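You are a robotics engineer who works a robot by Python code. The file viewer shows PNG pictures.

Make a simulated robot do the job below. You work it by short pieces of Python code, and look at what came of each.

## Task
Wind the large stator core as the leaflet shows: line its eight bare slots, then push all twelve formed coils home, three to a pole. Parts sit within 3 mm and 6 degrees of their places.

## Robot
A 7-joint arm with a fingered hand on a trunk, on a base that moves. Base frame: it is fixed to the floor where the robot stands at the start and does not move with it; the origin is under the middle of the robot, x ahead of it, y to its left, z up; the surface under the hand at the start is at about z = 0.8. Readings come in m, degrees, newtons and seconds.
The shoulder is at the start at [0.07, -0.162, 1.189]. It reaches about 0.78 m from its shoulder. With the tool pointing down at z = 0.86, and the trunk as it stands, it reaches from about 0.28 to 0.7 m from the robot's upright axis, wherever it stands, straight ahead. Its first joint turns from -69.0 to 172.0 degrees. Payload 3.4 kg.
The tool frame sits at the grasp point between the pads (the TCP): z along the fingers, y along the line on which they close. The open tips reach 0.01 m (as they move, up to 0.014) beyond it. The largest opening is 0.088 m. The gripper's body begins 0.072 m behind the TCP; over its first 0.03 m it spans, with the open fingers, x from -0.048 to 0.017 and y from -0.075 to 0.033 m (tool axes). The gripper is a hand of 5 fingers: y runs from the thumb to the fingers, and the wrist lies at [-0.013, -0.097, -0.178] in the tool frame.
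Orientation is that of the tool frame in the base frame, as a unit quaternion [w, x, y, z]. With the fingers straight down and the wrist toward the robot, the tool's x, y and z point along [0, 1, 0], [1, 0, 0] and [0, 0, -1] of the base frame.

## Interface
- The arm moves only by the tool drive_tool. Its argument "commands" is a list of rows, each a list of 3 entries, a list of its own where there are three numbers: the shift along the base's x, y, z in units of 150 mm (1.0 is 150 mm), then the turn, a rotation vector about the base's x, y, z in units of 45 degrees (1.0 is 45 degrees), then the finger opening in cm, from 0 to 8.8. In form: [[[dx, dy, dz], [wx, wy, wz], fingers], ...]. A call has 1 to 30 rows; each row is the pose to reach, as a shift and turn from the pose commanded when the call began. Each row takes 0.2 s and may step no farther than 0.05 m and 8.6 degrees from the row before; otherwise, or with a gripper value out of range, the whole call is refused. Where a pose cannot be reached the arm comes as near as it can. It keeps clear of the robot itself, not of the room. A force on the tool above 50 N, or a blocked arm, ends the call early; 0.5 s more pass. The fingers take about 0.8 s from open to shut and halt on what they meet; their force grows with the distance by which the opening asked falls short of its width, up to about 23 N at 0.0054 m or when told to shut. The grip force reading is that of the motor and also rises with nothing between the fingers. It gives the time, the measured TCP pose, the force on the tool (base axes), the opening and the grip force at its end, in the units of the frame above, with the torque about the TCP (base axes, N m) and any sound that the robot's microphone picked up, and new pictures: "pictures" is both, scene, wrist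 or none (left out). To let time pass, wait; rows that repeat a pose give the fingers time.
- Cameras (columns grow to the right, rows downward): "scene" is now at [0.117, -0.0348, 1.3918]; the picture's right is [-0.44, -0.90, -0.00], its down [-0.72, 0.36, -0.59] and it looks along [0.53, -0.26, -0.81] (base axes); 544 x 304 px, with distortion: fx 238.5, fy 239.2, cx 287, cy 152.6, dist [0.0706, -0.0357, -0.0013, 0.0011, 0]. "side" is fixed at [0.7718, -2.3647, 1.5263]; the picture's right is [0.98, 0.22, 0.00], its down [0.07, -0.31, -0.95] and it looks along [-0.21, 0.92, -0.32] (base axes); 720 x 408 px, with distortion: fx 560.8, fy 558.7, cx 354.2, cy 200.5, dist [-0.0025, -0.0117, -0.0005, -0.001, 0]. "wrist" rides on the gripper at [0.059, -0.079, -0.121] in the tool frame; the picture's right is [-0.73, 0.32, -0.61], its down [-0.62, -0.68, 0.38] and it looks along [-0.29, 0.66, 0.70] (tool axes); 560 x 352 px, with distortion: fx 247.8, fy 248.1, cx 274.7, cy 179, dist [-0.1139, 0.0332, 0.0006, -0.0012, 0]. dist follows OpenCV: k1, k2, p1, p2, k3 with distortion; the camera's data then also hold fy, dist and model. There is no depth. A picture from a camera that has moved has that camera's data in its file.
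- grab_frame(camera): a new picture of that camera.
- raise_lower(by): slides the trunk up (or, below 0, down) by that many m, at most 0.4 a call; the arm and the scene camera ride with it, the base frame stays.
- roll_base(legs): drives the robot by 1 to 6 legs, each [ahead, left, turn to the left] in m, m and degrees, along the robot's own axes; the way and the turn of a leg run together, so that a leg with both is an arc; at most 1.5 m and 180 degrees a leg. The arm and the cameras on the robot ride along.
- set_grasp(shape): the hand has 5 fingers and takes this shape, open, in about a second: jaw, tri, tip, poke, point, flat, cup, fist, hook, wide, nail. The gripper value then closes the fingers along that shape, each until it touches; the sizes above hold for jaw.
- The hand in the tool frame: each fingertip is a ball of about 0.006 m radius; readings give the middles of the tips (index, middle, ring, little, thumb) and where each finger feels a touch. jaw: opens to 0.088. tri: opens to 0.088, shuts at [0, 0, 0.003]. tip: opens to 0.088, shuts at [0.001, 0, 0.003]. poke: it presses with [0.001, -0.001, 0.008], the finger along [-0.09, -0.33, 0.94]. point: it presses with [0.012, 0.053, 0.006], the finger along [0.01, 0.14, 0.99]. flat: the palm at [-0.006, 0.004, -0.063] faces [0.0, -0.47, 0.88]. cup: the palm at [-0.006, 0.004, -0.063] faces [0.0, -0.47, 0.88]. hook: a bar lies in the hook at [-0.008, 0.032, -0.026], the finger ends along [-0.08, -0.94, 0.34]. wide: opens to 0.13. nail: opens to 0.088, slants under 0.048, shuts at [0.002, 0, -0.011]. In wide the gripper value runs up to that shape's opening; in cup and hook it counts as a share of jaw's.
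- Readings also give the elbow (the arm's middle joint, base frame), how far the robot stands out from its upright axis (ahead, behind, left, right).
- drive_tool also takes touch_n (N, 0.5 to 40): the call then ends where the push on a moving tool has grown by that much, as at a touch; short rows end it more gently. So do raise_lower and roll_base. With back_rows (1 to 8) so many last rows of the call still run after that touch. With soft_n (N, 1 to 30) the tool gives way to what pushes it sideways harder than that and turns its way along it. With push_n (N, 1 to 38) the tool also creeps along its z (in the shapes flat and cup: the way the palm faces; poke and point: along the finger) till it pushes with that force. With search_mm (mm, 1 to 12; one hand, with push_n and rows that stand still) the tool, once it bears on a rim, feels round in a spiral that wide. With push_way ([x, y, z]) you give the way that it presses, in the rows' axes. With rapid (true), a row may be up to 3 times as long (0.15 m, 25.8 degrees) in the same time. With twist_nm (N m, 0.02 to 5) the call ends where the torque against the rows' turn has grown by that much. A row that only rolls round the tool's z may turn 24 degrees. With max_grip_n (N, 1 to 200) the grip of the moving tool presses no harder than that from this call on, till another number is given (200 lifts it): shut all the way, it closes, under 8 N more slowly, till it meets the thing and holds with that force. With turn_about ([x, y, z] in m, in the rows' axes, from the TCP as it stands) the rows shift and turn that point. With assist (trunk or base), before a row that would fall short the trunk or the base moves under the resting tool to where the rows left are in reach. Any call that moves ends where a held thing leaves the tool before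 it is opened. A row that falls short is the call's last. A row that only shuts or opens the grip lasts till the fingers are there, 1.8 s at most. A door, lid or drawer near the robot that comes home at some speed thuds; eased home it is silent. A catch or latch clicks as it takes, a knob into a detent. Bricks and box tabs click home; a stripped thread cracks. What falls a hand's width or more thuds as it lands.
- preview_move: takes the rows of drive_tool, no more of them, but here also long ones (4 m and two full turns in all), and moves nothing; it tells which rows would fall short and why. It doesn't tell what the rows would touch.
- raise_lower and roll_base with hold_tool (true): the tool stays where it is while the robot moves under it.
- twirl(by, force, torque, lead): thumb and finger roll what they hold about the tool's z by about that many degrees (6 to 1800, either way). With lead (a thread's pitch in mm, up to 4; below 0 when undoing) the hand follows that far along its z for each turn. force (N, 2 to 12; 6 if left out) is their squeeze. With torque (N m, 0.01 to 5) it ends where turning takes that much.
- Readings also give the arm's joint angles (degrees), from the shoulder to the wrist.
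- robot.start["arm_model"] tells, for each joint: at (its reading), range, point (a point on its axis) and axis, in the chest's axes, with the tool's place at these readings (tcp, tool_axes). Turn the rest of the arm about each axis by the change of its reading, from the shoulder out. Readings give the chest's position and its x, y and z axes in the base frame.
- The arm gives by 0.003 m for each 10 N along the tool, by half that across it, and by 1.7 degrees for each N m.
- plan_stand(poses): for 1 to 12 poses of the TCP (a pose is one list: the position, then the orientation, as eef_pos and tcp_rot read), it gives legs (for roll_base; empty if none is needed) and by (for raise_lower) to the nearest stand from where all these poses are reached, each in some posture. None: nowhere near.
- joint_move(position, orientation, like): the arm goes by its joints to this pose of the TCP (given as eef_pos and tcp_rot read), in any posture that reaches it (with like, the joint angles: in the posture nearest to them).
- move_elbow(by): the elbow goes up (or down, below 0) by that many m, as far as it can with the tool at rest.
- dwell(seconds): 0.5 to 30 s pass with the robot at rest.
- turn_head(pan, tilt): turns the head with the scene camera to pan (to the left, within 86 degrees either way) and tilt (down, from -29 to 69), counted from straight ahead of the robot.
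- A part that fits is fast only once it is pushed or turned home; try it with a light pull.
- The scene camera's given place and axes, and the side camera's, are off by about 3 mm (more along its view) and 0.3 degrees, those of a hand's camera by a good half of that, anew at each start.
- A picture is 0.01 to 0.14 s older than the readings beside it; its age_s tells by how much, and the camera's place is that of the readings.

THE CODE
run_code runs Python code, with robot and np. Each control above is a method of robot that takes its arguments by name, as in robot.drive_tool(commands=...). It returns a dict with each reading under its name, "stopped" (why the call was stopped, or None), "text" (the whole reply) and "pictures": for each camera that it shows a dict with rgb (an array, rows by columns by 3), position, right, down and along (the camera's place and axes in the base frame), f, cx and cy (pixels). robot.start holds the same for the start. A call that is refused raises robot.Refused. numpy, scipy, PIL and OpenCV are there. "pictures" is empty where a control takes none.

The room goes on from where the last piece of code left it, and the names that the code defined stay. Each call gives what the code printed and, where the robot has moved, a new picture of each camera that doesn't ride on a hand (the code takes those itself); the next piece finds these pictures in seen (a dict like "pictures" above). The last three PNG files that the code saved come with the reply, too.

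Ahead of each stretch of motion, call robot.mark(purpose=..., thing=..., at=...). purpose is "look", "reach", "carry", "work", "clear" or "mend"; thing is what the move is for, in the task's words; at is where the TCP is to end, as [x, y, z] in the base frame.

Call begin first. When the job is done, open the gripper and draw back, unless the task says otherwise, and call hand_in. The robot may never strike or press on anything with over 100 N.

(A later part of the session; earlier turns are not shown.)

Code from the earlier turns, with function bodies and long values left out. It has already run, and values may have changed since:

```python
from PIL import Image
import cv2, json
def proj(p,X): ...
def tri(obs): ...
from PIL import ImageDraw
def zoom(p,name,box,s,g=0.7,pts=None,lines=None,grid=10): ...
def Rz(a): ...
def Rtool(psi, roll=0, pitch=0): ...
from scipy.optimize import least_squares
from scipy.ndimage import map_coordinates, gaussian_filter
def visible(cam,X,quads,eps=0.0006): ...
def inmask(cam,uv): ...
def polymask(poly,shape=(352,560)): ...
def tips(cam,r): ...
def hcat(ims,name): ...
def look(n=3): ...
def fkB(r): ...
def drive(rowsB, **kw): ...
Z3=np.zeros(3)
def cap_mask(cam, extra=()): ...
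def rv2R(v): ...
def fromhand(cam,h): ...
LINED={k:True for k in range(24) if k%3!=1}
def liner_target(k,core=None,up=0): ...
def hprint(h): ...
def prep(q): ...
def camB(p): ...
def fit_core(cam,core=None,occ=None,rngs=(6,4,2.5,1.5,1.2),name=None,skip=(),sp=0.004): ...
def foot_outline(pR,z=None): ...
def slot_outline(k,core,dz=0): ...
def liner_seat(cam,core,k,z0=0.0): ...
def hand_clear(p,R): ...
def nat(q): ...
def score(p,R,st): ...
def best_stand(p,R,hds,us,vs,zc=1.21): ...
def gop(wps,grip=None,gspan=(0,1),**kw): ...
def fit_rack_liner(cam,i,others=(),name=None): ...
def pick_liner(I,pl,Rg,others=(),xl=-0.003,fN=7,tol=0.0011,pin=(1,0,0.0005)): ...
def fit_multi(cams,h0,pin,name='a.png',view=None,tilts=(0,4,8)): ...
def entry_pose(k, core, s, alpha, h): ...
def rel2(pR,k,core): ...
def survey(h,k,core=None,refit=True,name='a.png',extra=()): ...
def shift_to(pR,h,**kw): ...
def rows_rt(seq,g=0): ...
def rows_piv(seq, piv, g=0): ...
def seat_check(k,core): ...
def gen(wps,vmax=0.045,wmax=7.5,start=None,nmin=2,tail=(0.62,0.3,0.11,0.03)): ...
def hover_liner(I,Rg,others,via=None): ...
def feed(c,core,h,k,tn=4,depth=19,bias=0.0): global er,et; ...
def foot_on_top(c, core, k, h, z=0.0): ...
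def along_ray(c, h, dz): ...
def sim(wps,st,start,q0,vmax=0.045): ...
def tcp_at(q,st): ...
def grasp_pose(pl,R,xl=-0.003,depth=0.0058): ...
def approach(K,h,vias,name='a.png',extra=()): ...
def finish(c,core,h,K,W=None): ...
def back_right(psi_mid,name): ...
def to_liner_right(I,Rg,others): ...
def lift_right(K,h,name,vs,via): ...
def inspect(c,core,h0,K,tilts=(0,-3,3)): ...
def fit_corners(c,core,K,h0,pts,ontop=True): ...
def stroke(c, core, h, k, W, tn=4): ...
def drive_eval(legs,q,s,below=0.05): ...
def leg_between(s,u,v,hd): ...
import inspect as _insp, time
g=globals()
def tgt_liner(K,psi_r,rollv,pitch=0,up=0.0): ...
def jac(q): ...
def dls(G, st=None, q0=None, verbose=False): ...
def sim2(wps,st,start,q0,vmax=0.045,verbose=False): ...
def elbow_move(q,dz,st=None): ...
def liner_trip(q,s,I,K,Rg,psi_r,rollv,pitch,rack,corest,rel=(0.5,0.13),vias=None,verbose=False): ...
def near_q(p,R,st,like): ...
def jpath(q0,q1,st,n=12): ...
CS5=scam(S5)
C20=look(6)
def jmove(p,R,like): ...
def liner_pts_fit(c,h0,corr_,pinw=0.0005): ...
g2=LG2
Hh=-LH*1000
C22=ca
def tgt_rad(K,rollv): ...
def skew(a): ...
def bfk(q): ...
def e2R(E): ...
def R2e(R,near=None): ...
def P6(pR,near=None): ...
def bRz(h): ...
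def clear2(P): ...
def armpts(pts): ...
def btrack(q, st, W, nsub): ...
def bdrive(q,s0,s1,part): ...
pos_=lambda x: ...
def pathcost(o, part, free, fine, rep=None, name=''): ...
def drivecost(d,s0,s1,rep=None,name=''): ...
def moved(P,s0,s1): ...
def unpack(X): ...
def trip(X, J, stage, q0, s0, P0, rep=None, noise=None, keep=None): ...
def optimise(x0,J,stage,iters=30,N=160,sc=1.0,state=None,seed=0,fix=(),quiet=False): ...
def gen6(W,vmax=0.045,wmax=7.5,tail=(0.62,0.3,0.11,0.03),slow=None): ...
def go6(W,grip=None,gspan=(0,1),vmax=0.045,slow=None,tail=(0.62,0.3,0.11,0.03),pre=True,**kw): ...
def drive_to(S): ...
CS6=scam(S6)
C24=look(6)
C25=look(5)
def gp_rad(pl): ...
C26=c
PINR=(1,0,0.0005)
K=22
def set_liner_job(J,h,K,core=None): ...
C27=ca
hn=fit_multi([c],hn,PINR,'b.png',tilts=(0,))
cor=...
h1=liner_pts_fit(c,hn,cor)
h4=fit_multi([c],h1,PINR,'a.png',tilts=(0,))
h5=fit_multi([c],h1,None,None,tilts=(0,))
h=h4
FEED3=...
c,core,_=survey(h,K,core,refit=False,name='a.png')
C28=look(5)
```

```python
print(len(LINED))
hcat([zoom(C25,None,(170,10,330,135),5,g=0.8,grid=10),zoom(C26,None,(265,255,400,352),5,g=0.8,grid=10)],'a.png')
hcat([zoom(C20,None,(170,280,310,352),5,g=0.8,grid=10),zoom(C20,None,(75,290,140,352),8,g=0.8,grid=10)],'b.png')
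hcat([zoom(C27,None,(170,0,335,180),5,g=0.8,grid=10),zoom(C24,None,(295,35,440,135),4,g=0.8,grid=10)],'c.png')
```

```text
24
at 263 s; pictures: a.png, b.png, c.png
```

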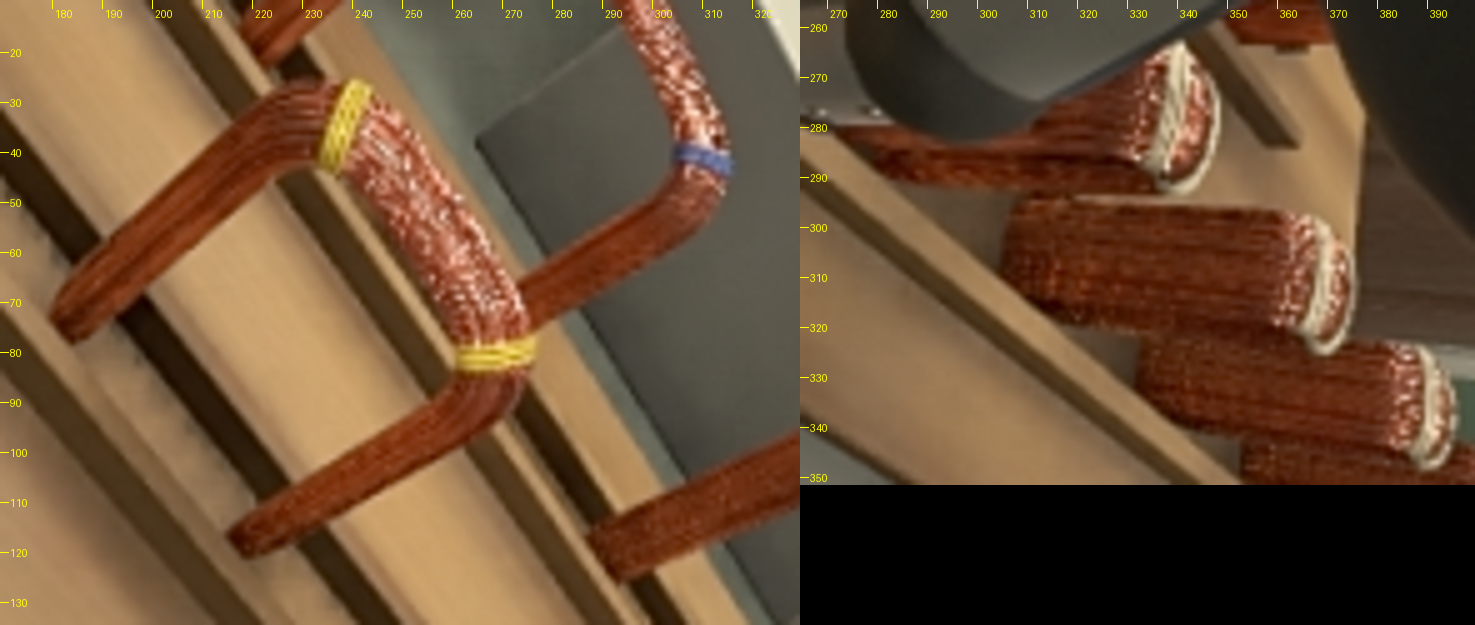

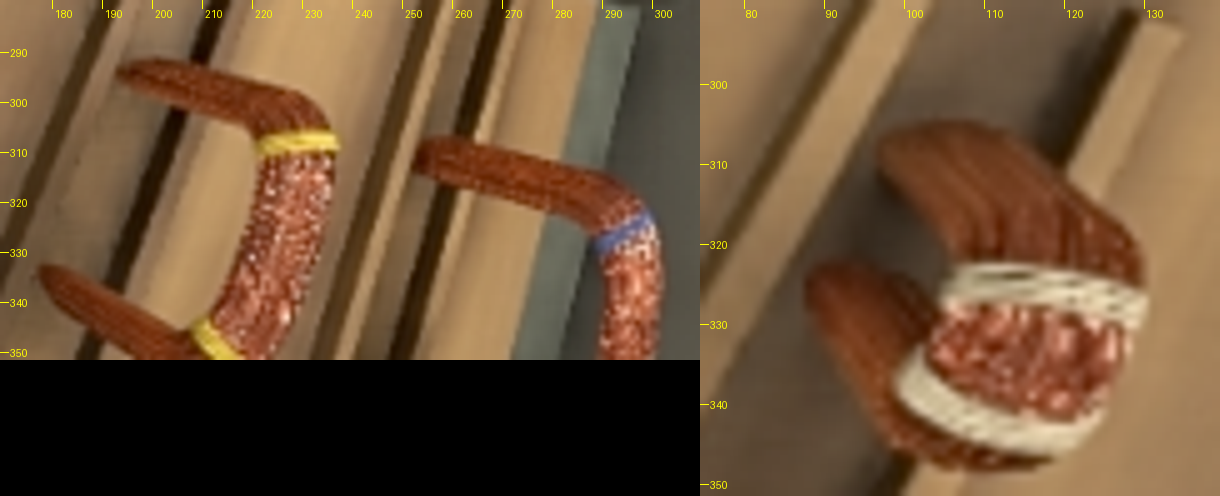

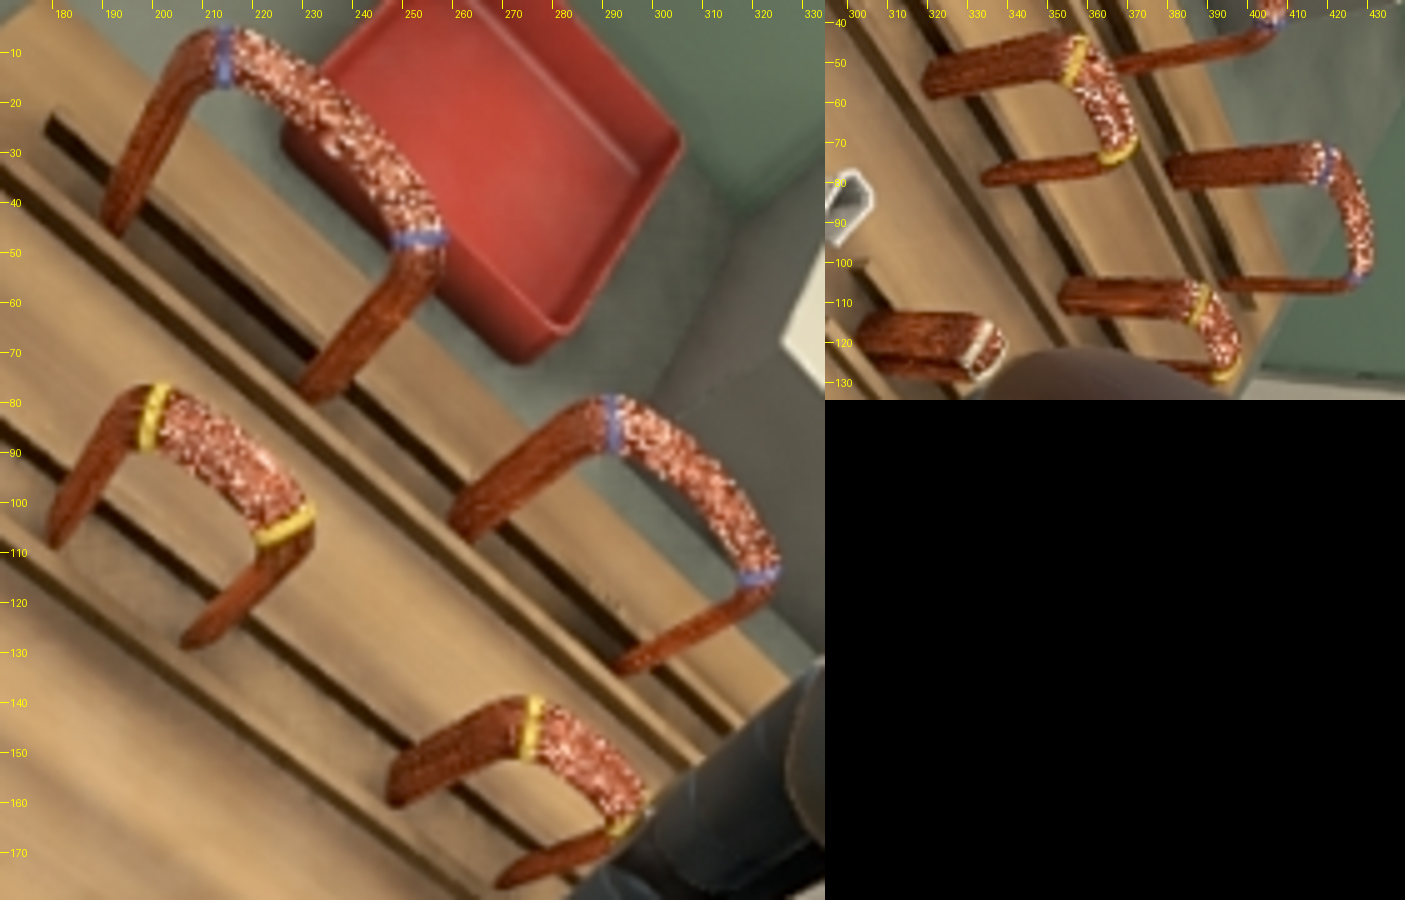

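```python
ALPHA={'S':7.5,'M':22.5,'L':37.5}
CM={'r0':64.0,'a':8.6,'b':3.0,'ne':3.0,'k':0.0,'tl':7.0,'ta':0.8,'tb':0.6,'at':8.6,'bt':3.0,
    'LS':58.0,'LM':72.0,'LL':87.0,'rwS':8.3,'rzS':8.3,'rwM':9.0,'rzM':9.0,'rwL':9.0,'rzL':9.0}
def coil_surf(g,kind,s,ph):
    # s in [-4,4]: |s| 0..1 top, 1..2 bend, 2..3 leg, 3..4 tapered foot; returns mm, origin = middle of the arch
    r0=g['r0']; Wd=r0*np.radians(ALPHA[kind]); L=g['L'+kind]; rw=min(g['rw'+kind],Wd-0.02); rz=g['rz'+kind]; sg=np.where(s<0,-1.,1.); u=np.abs(s)
    b=np.clip(u-1,0,1)*np.pi/2; w=np.clip(u,0,1)*(Wd-rw)+rw*np.sin(b); z=-rz*(1-np.cos(b))-np.clip(u-2,0,1)*(L-rz-g['tl'])-np.clip(u-3,0,1)*g['tl']
    nw=rz*np.sin(b); nz=rw*np.cos(b); nn=np.hypot(nw,nz); nw=nw/nn; nz=nz/nn; tp=np.clip(u-3,0,1); f=np.cos(b)**2
    c,sn=np.cos(ph),np.sin(ph); rr=(np.abs(c)**g['ne']+np.abs(sn)**g['ne'])**(-1/g['ne']); cx,cy=rr*c,rr*sn
    A=(g['a']*(1-f)+g['at']*f)*(1-tp*(1-g['ta']))*cx; Bq=(g['b']*(1-f)+g['bt']*f)*(1-tp*(1-g['tb']))*cy*(1+g['k']*cx)
    th=w/r0; r=r0+A
    return np.stack([r*np.cos(th)-Bq*nw*np.sin(th)-r0,sg*(r*np.sin(th)+Bq*nw*np.cos(th)),z+Bq*nz],-1)
def stations(kind,legs=14):
    n={'S':0,'M':5,'L':10}[kind]; u=np.r_[(np.arange(n)+.5)/max(n,1),1+(np.arange(6)+.5)/6,2+(np.arange(legs)+.5)/legs,3+(np.arange(3)+.5)/3]
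    return np.r_[-u[::-1],u]
PH=np.linspace(0,2*np.pi,49)
def coil_quads(g,kind,shrink=0.88):
    u=np.array([0.5,1,1.33,1.67,2,3,4]); s=np.r_[-u[::-1],0,u]; ph=np.radians([30,150,210,330]); S_,P_=np.meshgrid(s,ph,indexing='ij')
    X=coil_surf(g,kind,S_,P_); m=X.mean(1,keepdims=True); X=m+(X-m)*np.array(shrink); X2=np.roll(X,-1,1)
    return np.stack([X[:-1],X2[:-1],X2[1:],X[1:]],2).reshape(-1,4,3)/1000
def coil_sil(g,kind,cl):
    # cl: camera in coil frame (mm); gives (s,ph) of outline points, their tangents, outward normals
    s=stations(kind); S_,P_=np.meshgrid(s,PH,indexing='ij')
    def nrm(S_,P_):
        X=coil_surf(g,kind,S_,P_); ds=coil_surf(g,kind,S_+1e-3,P_)-coil_surf(g,kind,S_-1e-3,P_); dp=coil_surf(g,kind,S_,P_+1e-2)-coil_surf(g,kind,S_,P_-1e-2)
        N=np.cross(dp,ds); N/=np.linalg.norm(N,axis=-1,keepdims=True); ctr=(X+coil_surf(g,kind,S_,P_+np.pi))/2
        return X,N*np.sign(np.sum(N*(X-ctr),-1,keepdims=True)),dp
    X,N,_=nrm(S_,P_); f=np.sum(N*(cl-X),-1); i,j=np.where(f[:,:-1]*f[:,1:]<0)
    ss=s[i]; pp=PH[j]+(PH[1]-PH[0])*f[i,j]/(f[i,j]-f[i,j+1]); X,N,_=nrm(ss,pp); T=np.cross(N,cl-X); T/=np.linalg.norm(T,axis=1,keepdims=True)
    pe=np.tile(np.radians([0,18,42,75,105,138,162,180,198,222,255,285,318,342]),2); se=np.repeat([-3.998,3.998],14); Xe,Ne,dp=nrm(se,pe); k=np.sum(Ne*(cl-Xe),-1)>0.15*np.linalg.norm(cl-Xe,axis=1)
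    Te=dp/np.linalg.norm(dp,axis=1,keepdims=True)
    return np.r_[ss,se[k]],np.r_[pp,pe[k]],np.vstack([T,Te[k]]),np.vstack([N,np.tile([0,0,-1.],(k.sum(),1))])
def draw_coil(cam,g,kind,p,R):
    s,ph,T,N=coil_sil(g,kind,R.T@(cam['position']-p)*1000); X=coil_surf(g,kind,s,ph)/1000@R.T+p
    return proj(cam,X[visible(cam,X,coil_quads(g,kind)@R.T+p,0.002)])
# ties of the first middle and the first large coil, for a start
for nm,obs in (('M0 left',[(C27,(200,83)),(C20,(287,132))]),('M0 right',[(C27,(226,105)),(C20,(281,154))]),('M1 left',[(C27,(275.5,145)),(C25,(238,35)),(C20,(260,203))]),('M1 right',[(C25,(268.5,80.5)),(C20,(254,232))]),('S0 left',[(C20,(117,326)),(C22 if False else C24,(333,121))]),('L1 right',[(C27,(321,115)),(C25,(310,41))])):
    X,e=tri(obs); print(nm,X,e)
```

```text
M0 left [ 0.4101 -0.7855  0.8777] [array([-0.3,  0.3]), array([0.3, 0.1])]
M0 right [ 0.4129 -0.8241  0.8752] [array([ 0.4, -0.4]), array([-0.5, -0.2])]
M1 left [ 0.4108 -0.9054  0.8747] [array([-1.2,  1.6]), array([-0.4, -0.2]), array([2.1, 0.8])]
M1 right [ 0.4119 -0.9429  0.8749] [array([ 0.3, -1.1]), array([-0.6,  0.3])]
S0 left [ 0.3208 -1.0668  0.8648] [array([ 0., -0.]), array([-0.,  0.])]
L1 right [ 0.5075 -0.9468  0.8851] [array([-0.3, -0.1]), array([0.5, 0.2])]
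at 263 s; pictures: none, as the robot has not moved
```

```python
CM.update(LS=57,LM=68,LL=79)
RACK={}
for i in range(4):
    RACK['S',i]=np.array([0.3215,-1.073-0.0555*i,0.867]); RACK['M',i]=np.array([0.414,-0.805-0.1205*i,0.878]); RACK['L',i]=np.array([0.517,-0.775-0.139*i,0.889])
def draw_rack(cam,box,s,name=None):
    pts=[]
    for (kd,i),p in RACK.items():
        if (p-cam['position'])@cam['along']>0.05 and ((p-cam['position'])@cam['along'])/np.linalg.norm(p-cam['position'])>0.55: pts.append(draw_coil(cam,CM,kd,p,np.eye(3)))
    im=zoom(cam,None,box,s,g=0.8,grid=20); d=ImageDraw.Draw(im)
    for q in np.vstack(pts):
        X,Y=(q-np.array(box[:2])+.5)*s; d.ellipse([X-1,Y-1,X+1,Y+1],fill=(0,255,255))
    if name: im.save(name)
    return im
draw_rack(CS5,(270,80,460,225),6,'a.png'); draw_rack(C27,(160,0,400,315),3.5,'b.png'); draw_rack(C20,(70,120,330,352),4,'c.png')
```

```text
at 263 s; pictures: a.png, b.png, c.png
```

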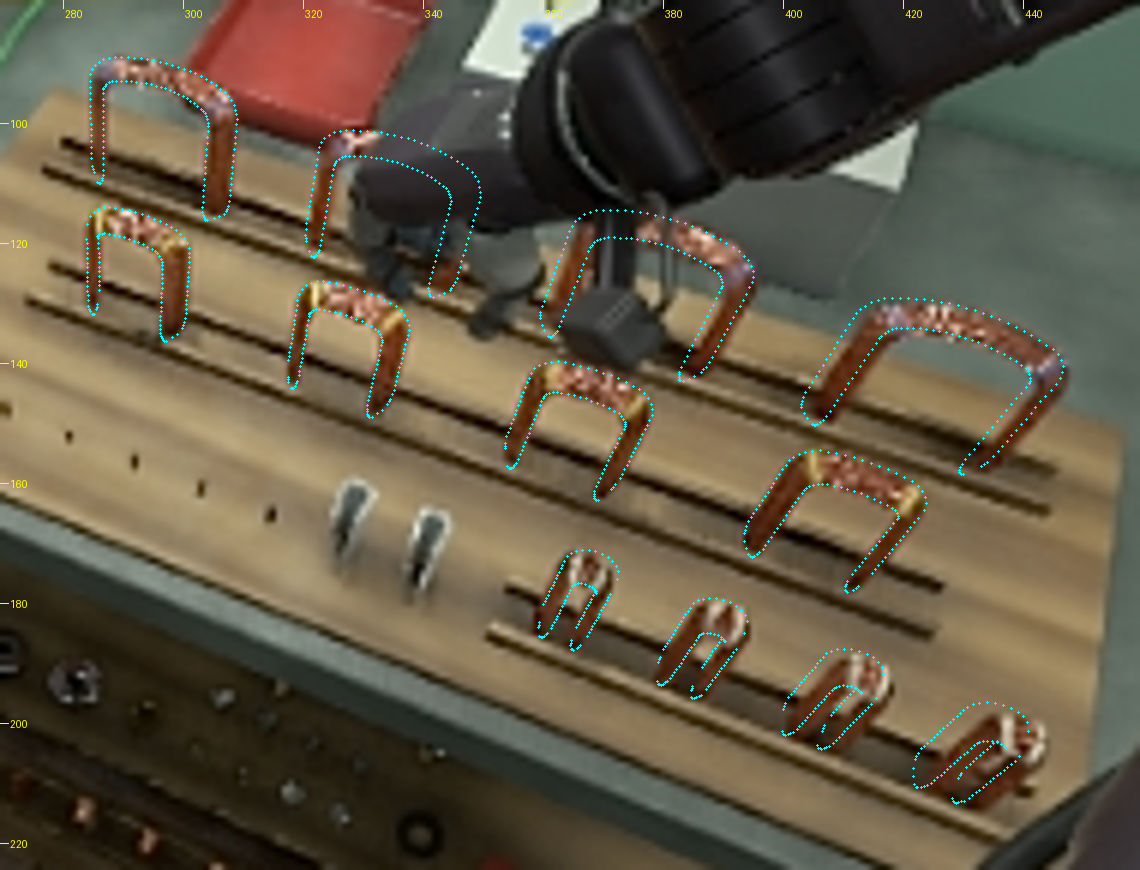

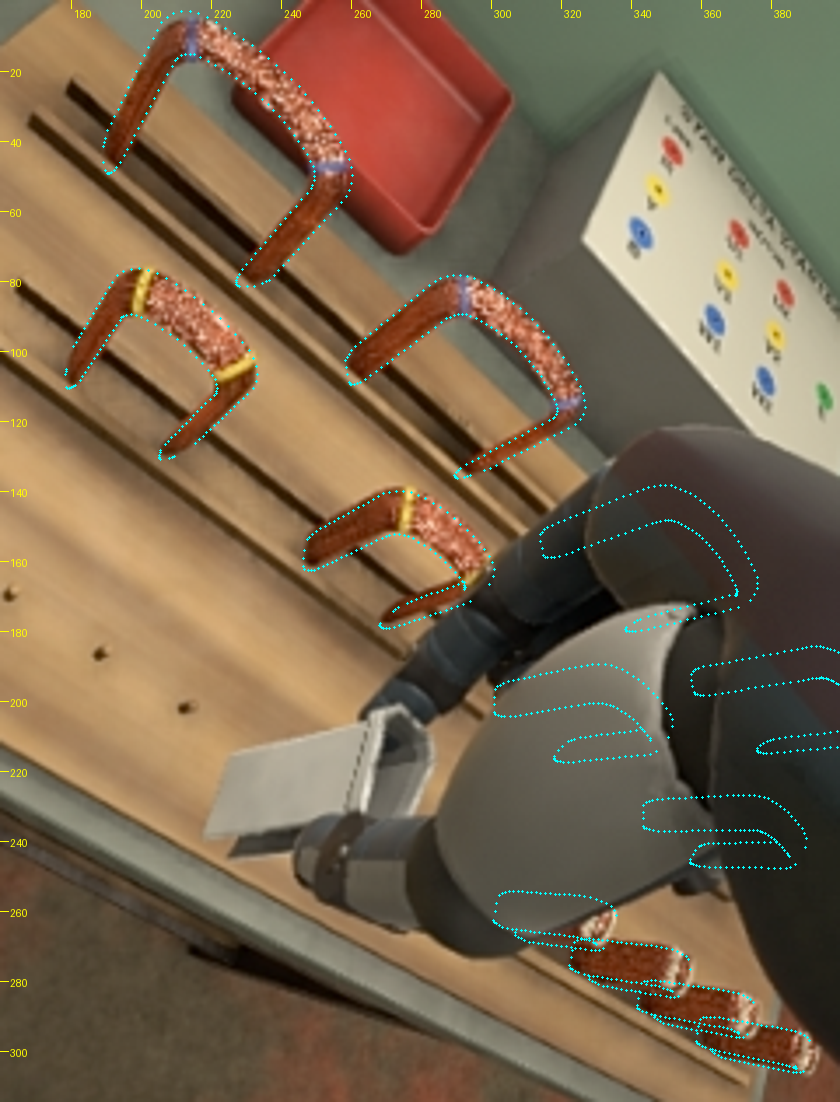

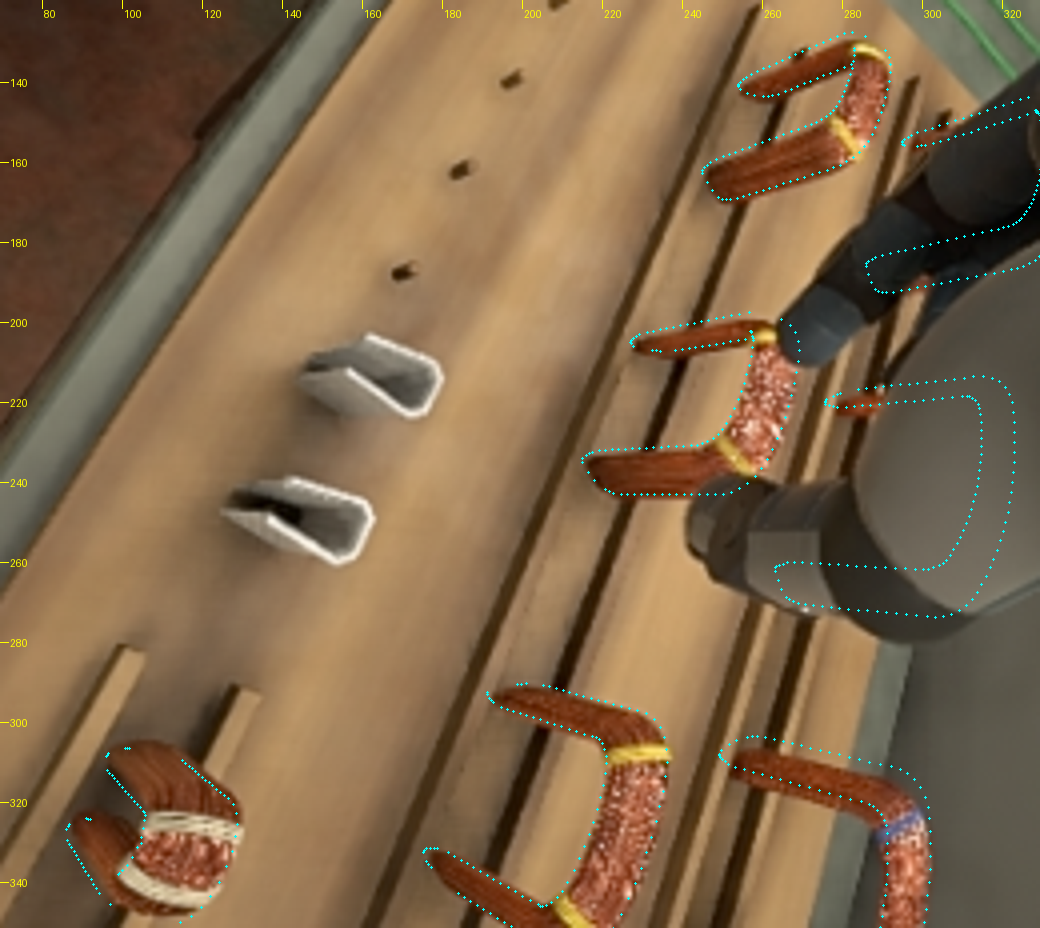

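```python
def cprep(cam):
    if 'Cu' not in cam:
        f=cam.get('f32',cam['rgb']).astype(np.float32); cam['Cu']=gaussian_filter(f[...,0]-1.45*f[...,1],0.5)
        fb=gaussian_filter(f,(0.8,0.8,0)); cam['Sat']=(fb[...,0]-fb[...,1])/(fb[...,0]+fb[...,1]+6)
    return cam
def hand_mask(cam):
    m=cap_mask(cam).astype(np.uint8); u=proj(cam,tips(cam,cam['r'])[0])[0]
    cv2.line(m,(int(u[0]),int(u[1])),(338,140),1,24); return cv2.dilate(m,np.ones((3,3),np.uint8))>0
def cmeasure(cam,uv,nrm,rng):
    cprep(cam); t=np.arange(-rng-3,rng+3.01,0.25); tg=np.c_[-nrm[:,1],nrm[:,0]]
    def prof(im): return np.mean([map_coordinates(im,[(uv[:,1]+k*tg[:,1])[:,None]+t*nrm[:,1:2],(uv[:,0]+k*tg[:,0])[:,None]+t*nrm[:,0:1]],order=1,mode='nearest') for k in (-1,0,1)],0)
    Y,Cu,Sa=prof(cam['Y']),prof(cam['Cu']),prof(cam['Sat']); n=len(t)-24; j=np.arange(n)+12; r=np.arange(len(uv)); tt=t[12:-12]
    dC=Cu[:,j-4]-Cu[:,j+4]; dY=Y[:,j-3]-Y[:,j+3]; dS=Sa[:,j-7]-Sa[:,j+7]
    sc=np.sqrt((0.6*dY)**2+pos_(dC)**2); gate=np.clip(dS/0.05,0,1)*np.clip((Sa[:,j-7]-0.13)/0.08,0,1)
    sc=gaussian_filter(sc,(0,1),mode='nearest'); i=np.argmax(sc*gate*np.exp(-0.5*(tt/(1.3*rng))**2),1)
    for _ in range(4):
        i=np.clip(i,1,n-2); i=i+(sc[r,i+1]>sc[r,i])*1-((sc[r,i-1]>sc[r,i])&(sc[r,i+1]<=sc[r,i]))*1
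    ok=(i>0)&(i<n-1); i=np.clip(i,1,n-2); a,b,c=sc[r,i-1],sc[r,i],sc[r,i+1]
    off=tt[i]+0.25*np.clip(0.5*(a-c)/np.minimum(a-2*b+c,-1e-6),-1,1)
    return off,np.clip((b-3)/10,0,1)*ok*gate[r,i]*np.clip((Sa[r,i+12-7]-0.1)/0.2,0.3,1)
def cfit(build,x0,sig,rngs=(4,2.5,1.5,1.5),extra=None,fs=0.35,xi=None,nfev=15):
    # build(x) -> list of (cam,g,kind,p,R,occluding quads or None)
    sig=np.array(sig,float); x0=np.array(x0,float); x=x0.copy() if xi is None else np.array(xi,float)
    for rng in rngs:
        data=[]
        for cam,gm,kind,p,R,occ in build(x):
            s,ph,T,N=coil_sil(gm,kind,R.T@(cam['position']-p)*1000); X=coil_surf(gm,kind,s,ph)/1000@R.T+p
            uv=proj(cam,X); d=proj(cam,X+T@R.T*1e-4)-uv; d/=np.linalg.norm(d,axis=1,keepdims=True)+1e-12; n=np.c_[-d[:,1],d[:,0]]
            n*=np.sign(np.sum((proj(cam,X+N@R.T*1e-4)-uv)*n,1))[:,None]
            Q=coil_quads(gm,kind)@R.T+p; Q=Q if occ is None else np.concatenate([Q,occ])
            ok=visible(cam,X,Q,0.004)&inmask(cam,uv)&((X-cam['position'])@cam['along']>0.03)
            off,w=cmeasure(cam,uv,n,rng); w=w*ok; k=w>0.05
            data.append((s[k],ph[k],uv[k]+n[k]*off[k,None],n[k],w[k],uv[ok]))
        def res(z):
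            xx=x0+z*sig; out=[]
            for (cam,gm,kind,p,R,occ),(s,ph,tg,n,w,_) in zip(build(xx),data):
                if len(s): out.append((np.sum((proj(cam,coil_surf(gm,kind,s,ph)/1000@R.T+p)-tg)*n,1)+gm.get('bias',0))*np.sqrt(w))
            e=np.concatenate(out); s=max(fs,rng/3 if rng>1.6 else 0); e=np.sign(e)*s*np.sqrt(np.log1p((e/s)**2))
            return np.r_[e/0.5,z,extra(xx) if extra else []]
        so=least_squares(res,(x-x0)/sig,max_nfev=nfev); x=x0+so.x*sig
    n=sum(len(d[4]) for d in data); cov=np.linalg.inv(so.jac.T@so.jac)*np.outer(sig,sig)
    return x,dict(n=n,w=sum(d[4].sum() for d in data),rms=np.sqrt(np.mean((so.fun[:n]*0.5)**2)),sd=np.sqrt(np.diag(cov)),cov=cov,data=data)
def cshow(cam,data,name=None,s=8,pad=10,g=0.8,box=None,lines=None):
    uv=np.vstack([d[5] for d in data]); lo=np.maximum(uv.min(0)-pad,0).astype(int); hi=np.minimum(uv.max(0)+pad,cam['Y'].shape[::-1]).astype(int)
    if box is not None: lo=np.array(box[:2]); hi=np.array(box[2:])
    s=min(s,1100/max(hi-lo)); im=zoom(cam,None,(*lo,*hi),s,g,lines=lines); d=ImageDraw.Draw(im)
    for q in uv: X,Y=(q-lo+.5)*s; d.ellipse([X-1.5,Y-1.5,X+1.5,Y+1.5],fill=(0,255,255))
    for q in np.vstack([d_[2] for d_ in data]): X,Y=(q-lo+.5)*s; d.ellipse([X-1,Y-1,X+1,Y+1],fill=(255,0,255))
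    if name: im.save(name)
    return im
for i in range(4): RACK['S',i][1]=-1.073-0.0572*i; RACK['L',i][1]=-0.775-0.1402*i
cams={}
for k,v in list(g.items()):
    if isinstance(v,dict) and 'tcp' in v and 'rgb' in v and 'r' in v and v['position'][1]<-0.5 and not any(v is u for u in cams.values()): cams[k]=v
for k,v in cams.items():
    v['mask']=hand_mask(v); vis=[]
    for key,p in RACK.items():
        d=p-[0,0,0.03]-v['position']
        if d@v['along']/np.linalg.norm(d)<0.55: continue
        uv=draw_coil(v,CM,key[0],p,np.eye(3)); f=inmask(v,uv).mean()
        if f>0.3: vis.append('%s%d:%.0f'%(*key,np.linalg.norm(d)*100))
    print(k,v['position'].round(2),vis)
```

```text
C4 [ 0.26 -0.81  0.97] []
C5 [ 0.26 -0.81  0.97] []
C6 [ 0.23 -0.81  1.11] ['M0:32', 'L0:38']
c2 [ 0.24 -0.92  0.95] ['S0:21', 'S1:25', 'M1:20', 'L1:29', 'S2:30', 'L2:32', 'S3:35']
ca [ 0.23 -0.8   1.13] ['M0:34', 'L0:40', 'S1:45', 'M1:36', 'L1:41', 'S2:49', 'S3:54']
C20 [ 0.24 -1.03  1.1 ] ['S0:28', 'M0:38', 'M1:32', 'M2:30', 'L2:37']
C21 [ 0.22 -1.03  0.98] ['L1:35']
C22 [ 0.21 -1.01  1.1 ] ['S0:29', 'M0:38', 'M1:34', 'M2:32', 'L2:39']
C24 [ 0.16 -0.86  1.11] ['S0:38', 'M2:41', 'L2:48', 'M3:48', 'L3:55']
C25 [ 0.24 -0.92  0.97] ['S0:22', 'S1:27', 'M1:21', 'L1:30', 'S2:31', 'L2:33', 'S3:36']
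C26 [ 0.24 -0.92  0.95] ['S0:21', 'S1:25', 'M1:20', 'L1:29', 'S2:30', 'L2:32', 'S3:35']
at 263 s; pictures: none, as the robot has not moved
```

```python
CS5['mask']=polymask([(322,105),(352,95),(360,0),(544,0),(544,60),(400,108),(382,140),(345,138),(325,125)],(304,544)); CS6['mask']=polymask([(490,165),(544,140),(544,304),(400,304),(420,240),(500,215)],(304,544))
VW=[]
camlist=[cams[k] for k in ('C6','ca','C20','C21','C22','C24','C25','C26')]+[CS5,CS6]
for ci,v in enumerate(camlist):
    for key,p in RACK.items():
        d=p-[0,0,0.03]-v['position']
        if d@v['along']/np.linalg.norm(d)<0.55: continue
        uv=draw_coil(v,CM,key[0],p,np.eye(3))
        if inmask(v,uv).mean()>0.25: VW.append((ci,key))
print(len(VW))
GK=['r0','a','b','ne','k','tl','ta','tb','at','bt','LS','LM','LL','rwS','rzS','rwM','rzM','rwL','rzL','bias']
GS=[1.0,1,0.6,0.7,0.12,2.5,0.15,0.2,1,0.7,3,3,3,1.5,2.5,2.5,2.5,2.5,2.5,0.1]
CM.setdefault('bias',0.0); keys=list(RACK); g0=dict(CM); R0_={k:v.copy() for k,v in RACK.items()}; ng=len(GK)
def build(x):
    gm=dict(g0); gm.update({k:g0[k]+x[i] for i,k in enumerate(GK)}); out=[]; o=ng+1+36
    Rc=[rv2R(x[o+6*c+3:o+6*c+6]) for c in range(len(camlist))]
    for ci,key in VW:
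        j=ng+1+3*keys.index(key); p=np.array([R0_[key][0]+x[j],R0_[key][1]+x[j+1],0.81+x[ng]+gm['L'+key[0]]/1000]); cam=camlist[ci]
        p=cam['position']+Rc[ci]@(p-cam['position'])+x[o+6*ci:o+6*ci+3]
        occ=None
        if key[0]=='S' and key[1]>0 and cam['position'][1]>p[1]+0.1: occ=SQ+R0_['S',key[1]-1]
        out.append((cam,gm,key[0],p,Rc[ci]@Rz(x[j+2]),occ))
    return out
SQ=coil_quads(CM,'S',1.15)
sig=GS+[0.0007]+[0.003,0.003,1.5]*12+([0.0009]*3+[0.15]*3)*8+([0.002]*3+[0.2]*3)*2
t0=time.time(); xg,info=cfit(build,np.zeros(len(sig)),sig,(3.5,2),nfev=4); print(time.time()-t0,info['n'],info['rms'])
print({k:(round(g0[k]+xg[i],2),round(info['sd'][i],2)) for i,k in enumerate(GK)})
```

```text
61
37.07052779197693 4734 0.29644421969786533
{'r0': (np.float64(63.9), np.float64(0.12)), 'a': (np.float64(8.9), np.float64(0.06)), 'b': (np.float64(3.78), np.float64(0.06)), 'ne': (np.float64(1.98), np.float64(0.05)), 'k': (np.float64(-0.03), np.float64(0.02)), 'tl': (np.float64(4.14), np.float64(0.29)), 'ta': (np.float64(0.82), np.float64(0.02)), 'tb': (np.float64(0.83), np.float64(0.03)), 'at': (np.float64(8.63), np.float64(0.1)), 'bt': (np.float64(3.99), np.float64(0.1)), 'LS': (np.float64(55.5), np.float64(0.47)), 'LM': (np.float64(64.23), np.float64(0.22)), 'LL': (np.float64(74.04), np.float64(0.23)), 'rwS': (np.float64(6.55), np.float64(1.3)), 'rzS': (np.float64(9.55), np.float64(1.08)), 'rwM': (np.float64(12.77), np.float64(0.76)), 'rzM': (np.float64(12.07), np.float64(0.49)), 'rwL': (np.float64(13.97), np.float64(0.93)), 'rzL': (np.float64(14.32), np.float64(0.79)), 'bias': (np.float64(0.05), np.float64(0.02))}
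at 263 s; pictures: none, as the robot has not moved
```

```python
t0=time.time(); xg,info=cfit(build,np.zeros(len(sig)),sig,(1.5,1.5),nfev=4,xi=xg); print(time.time()-t0,info['n'],info['rms'])
print({k:(float(round(g0[k]+xg[i],2)),float(round(info['sd'][i],2))) for i,k in enumerate(GK)}); print('board',xg[ng])
for j,k in enumerate(keys): print(k,(R0_[k][:2]+xg[ng+1+3*j:ng+3+3*j]).round(4),'yaw %.1f'%xg[ng+3+3*j])
print(xg[ng+37:].reshape(-1,6)*[1000,1000,1000,1,1,1])
sel=lambda ci,ks:[d for (c_,k),d in zip(VW,info['data']) if c_==ci and k in ks]
cshow(camlist[6],sel(6,[('M',1),('L',1)]),'a.png'); hcat([cshow(camlist[2],sel(2,[('S',0)]),None,s=10),cshow(camlist[7],sel(7,[('S',0),('S',1),('S',2)]),None,s=7)],'b.png'); cshow(camlist[1],sel(1,[('M',0),('L',0),('L',1),('M',1)]),'c.png')
```

```text
33.908416509628296 4650 0.21712234936638095
{'r0': (63.87, 0.13), 'a': (8.85, 0.07), 'b': (3.77, 0.06), 'ne': (2.05, 0.06), 'k': (-0.05, 0.02), 'tl': (4.59, 0.34), 'ta': (0.83, 0.02), 'tb': (0.77, 0.04), 'at': (8.89, 0.11), 'bt': (3.98, 0.11), 'LS': (56.06, 0.64), 'LM': (64.69, 0.25), 'LL': (74.9, 0.27), 'rwS': (7.99, 1.36), 'rzS': (9.89, 1.37), 'rwM': (12.14, 0.87), 'rzM': (12.11, 0.53), 'rwL': (14.92, 1.09), 'rzL': (14.06, 0.67), 'bias': (0.03, 0.02)}
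board -6.063282455733045e-05
('S', 0) [ 0.3213 -1.0709] yaw 0.2
('M', 0) [ 0.4155 -0.8049] yaw -0.2
('L', 0) [ 0.5197 -0.7745] yaw -0.1
('S', 1) [ 0.321  -1.1291] yaw 2.0
('M', 1) [ 0.4157 -0.9253] yaw -0.1
('L', 1) [ 0.5196 -0.9152] yaw -0.1
('S', 2) [ 0.3209 -1.1875] yaw 1.5
('M', 2) [ 0.4161 -1.0458] yaw -0.0
('L', 2) [ 0.5201 -1.0558] yaw -0.0
('S', 3) [ 0.3207 -1.2456] yaw -0.3
('M', 3) [ 0.4157 -1.1663] yaw -0.7
('L', 3) [ 0.5204 -1.1964] yaw 0.1
[[-0.4029 -1.0991  0.8455 -0.0709 -0.1078  0.0784]
 [ 1.3884 -0.1244 -0.4006  0.0272 -0.1016 -0.0242]
 [ 0.5194 -0.9556  0.895   0.012  -0.0437  0.0153]
 [ 0.2191  0.8427  0.2841  0.0281 -0.0332  0.1518]
 [ 0.1038  0.3632 -0.2115  0.0585 -0.0132  0.0481]
 [-0.0096  0.4396 -0.7706  0.0999 -0.0246  0.0543]
 [ 0.4457  0.8809 -1.4191  0.0039 -0.2378 -0.0781]
 [ 0.0547 -0.0926  0.007   0.023  -0.2341 -0.0253]
 [-2.2816 -0.0564  1.6977  0.0285 -0.0478 -0.0742]
 [-1.7409 -0.2128  1.6389  0.076  -0.1456 -0.2023]]
at 263 s; pictures: a.png, b.png, c.png
```

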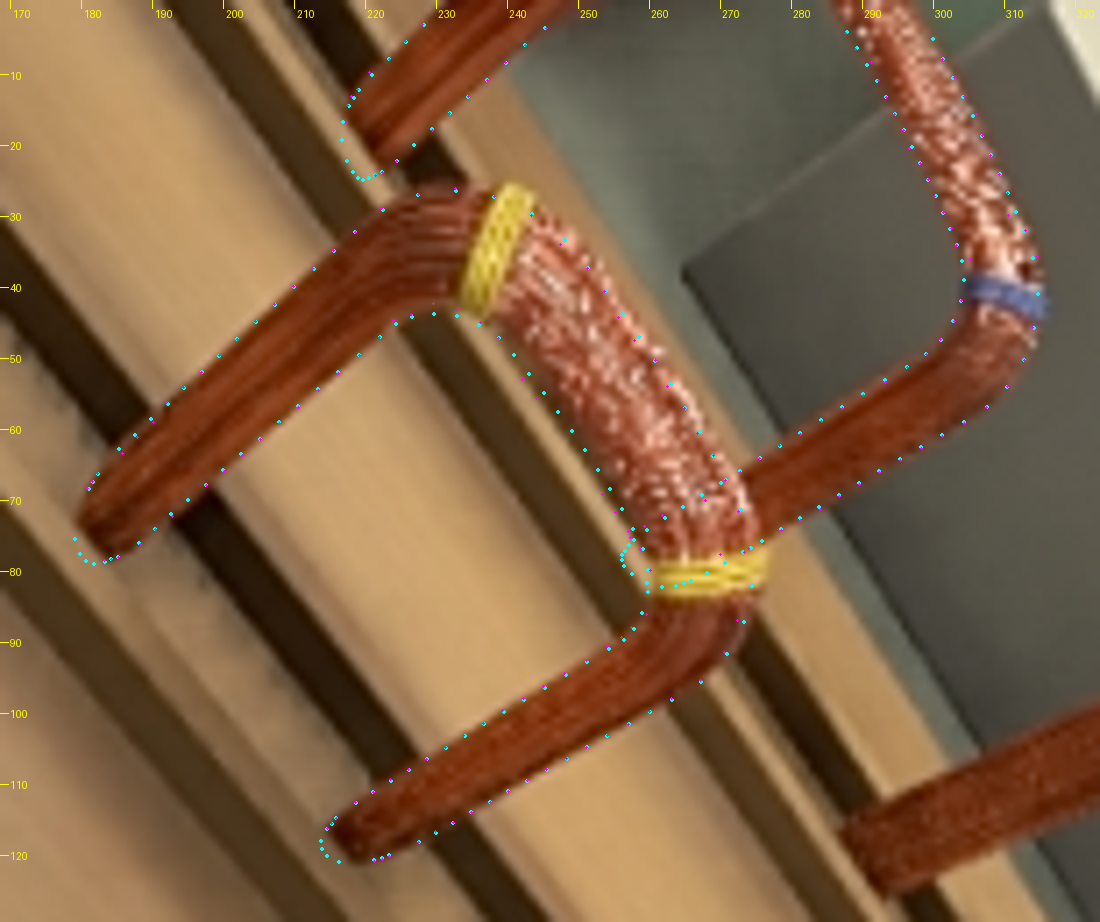

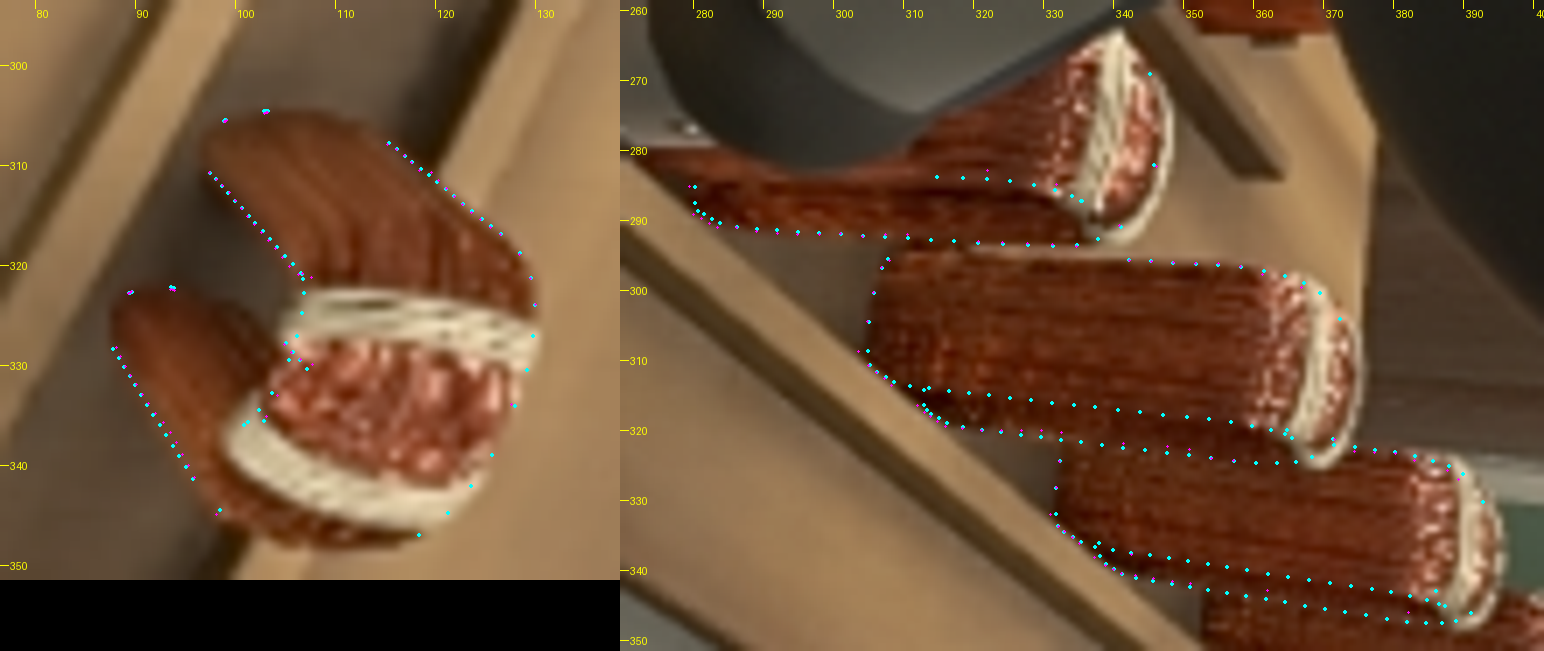

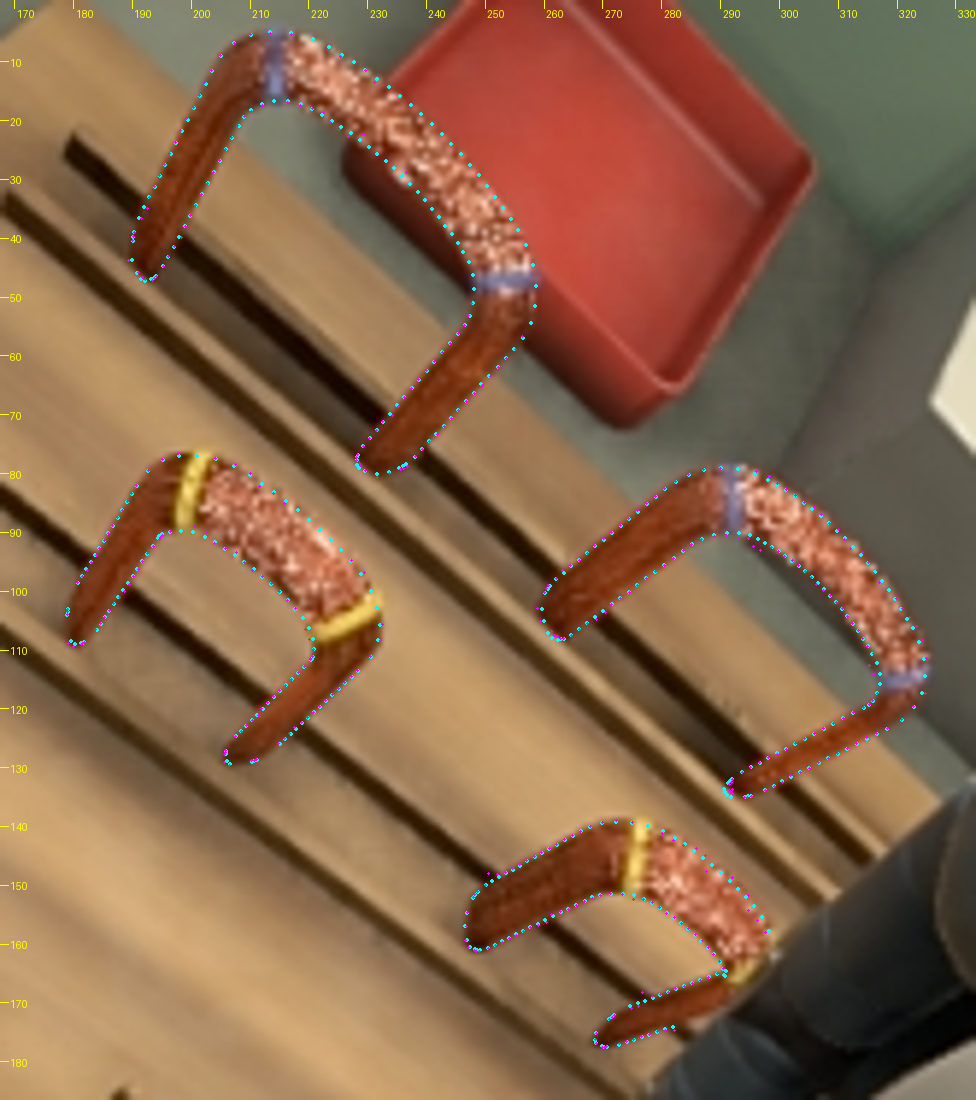

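```python
CM.update({k:float(g0[k]+xg[i]) for i,k in enumerate(GK)}); CM.update(k=0.0,ne=2.05,LS=55.3,LM=65.0,LL=75.0,rwS=8.3,rzS=9.0,bias=0.03)
for i in range(4):
    RACK['S',i]=np.array([0.3211,-1.0709-0.05827*i,0.81+0.0553]); RACK['M',i]=np.array([0.4157,-0.8049-0.12047*i,0.81+0.065]); RACK['L',i]=np.array([0.5199,-0.7745-0.14063*i,0.81+0.075])
PINCH=np.array([0.0003,0.0005,0.0025])
def coil_h(psig,rollv,pitch=0):
    Rg=Rtool(psig,rollv,pitch); return (PINCH.copy(),Rg.T)
ims=[]
for kd in 'SML':
    row=[]
    for rollv in (10,-5,-20):
        p,R=fromhand(C27,coil_h(0,rollv)); uv=draw_coil(C27,CM,kd,p,R)
        im=zoom(C27,None,(130,130,360,320),1.9,g=0.8,grid=0); d=ImageDraw.Draw(im)
        for q in uv: X,Y=(q-[130,130]+.5)*1.9; d.ellipse([X-1,Y-1,X+1,Y+1],fill=(0,255,255))
        d.text((5,5),'%s roll %d'%(kd,rollv),fill=(0,0,255)); row.append(im)
    ims.append(row)
o=Image.new('RGB',(ims[0][0].width*3,ims[0][0].height*3))
for i,row in enumerate(ims):
    for j,im in enumerate(row): o.paste(im,(j*im.width,i*im.height))
o.save('a.png')
```

```text
at 263 s; pictures: a.png
```

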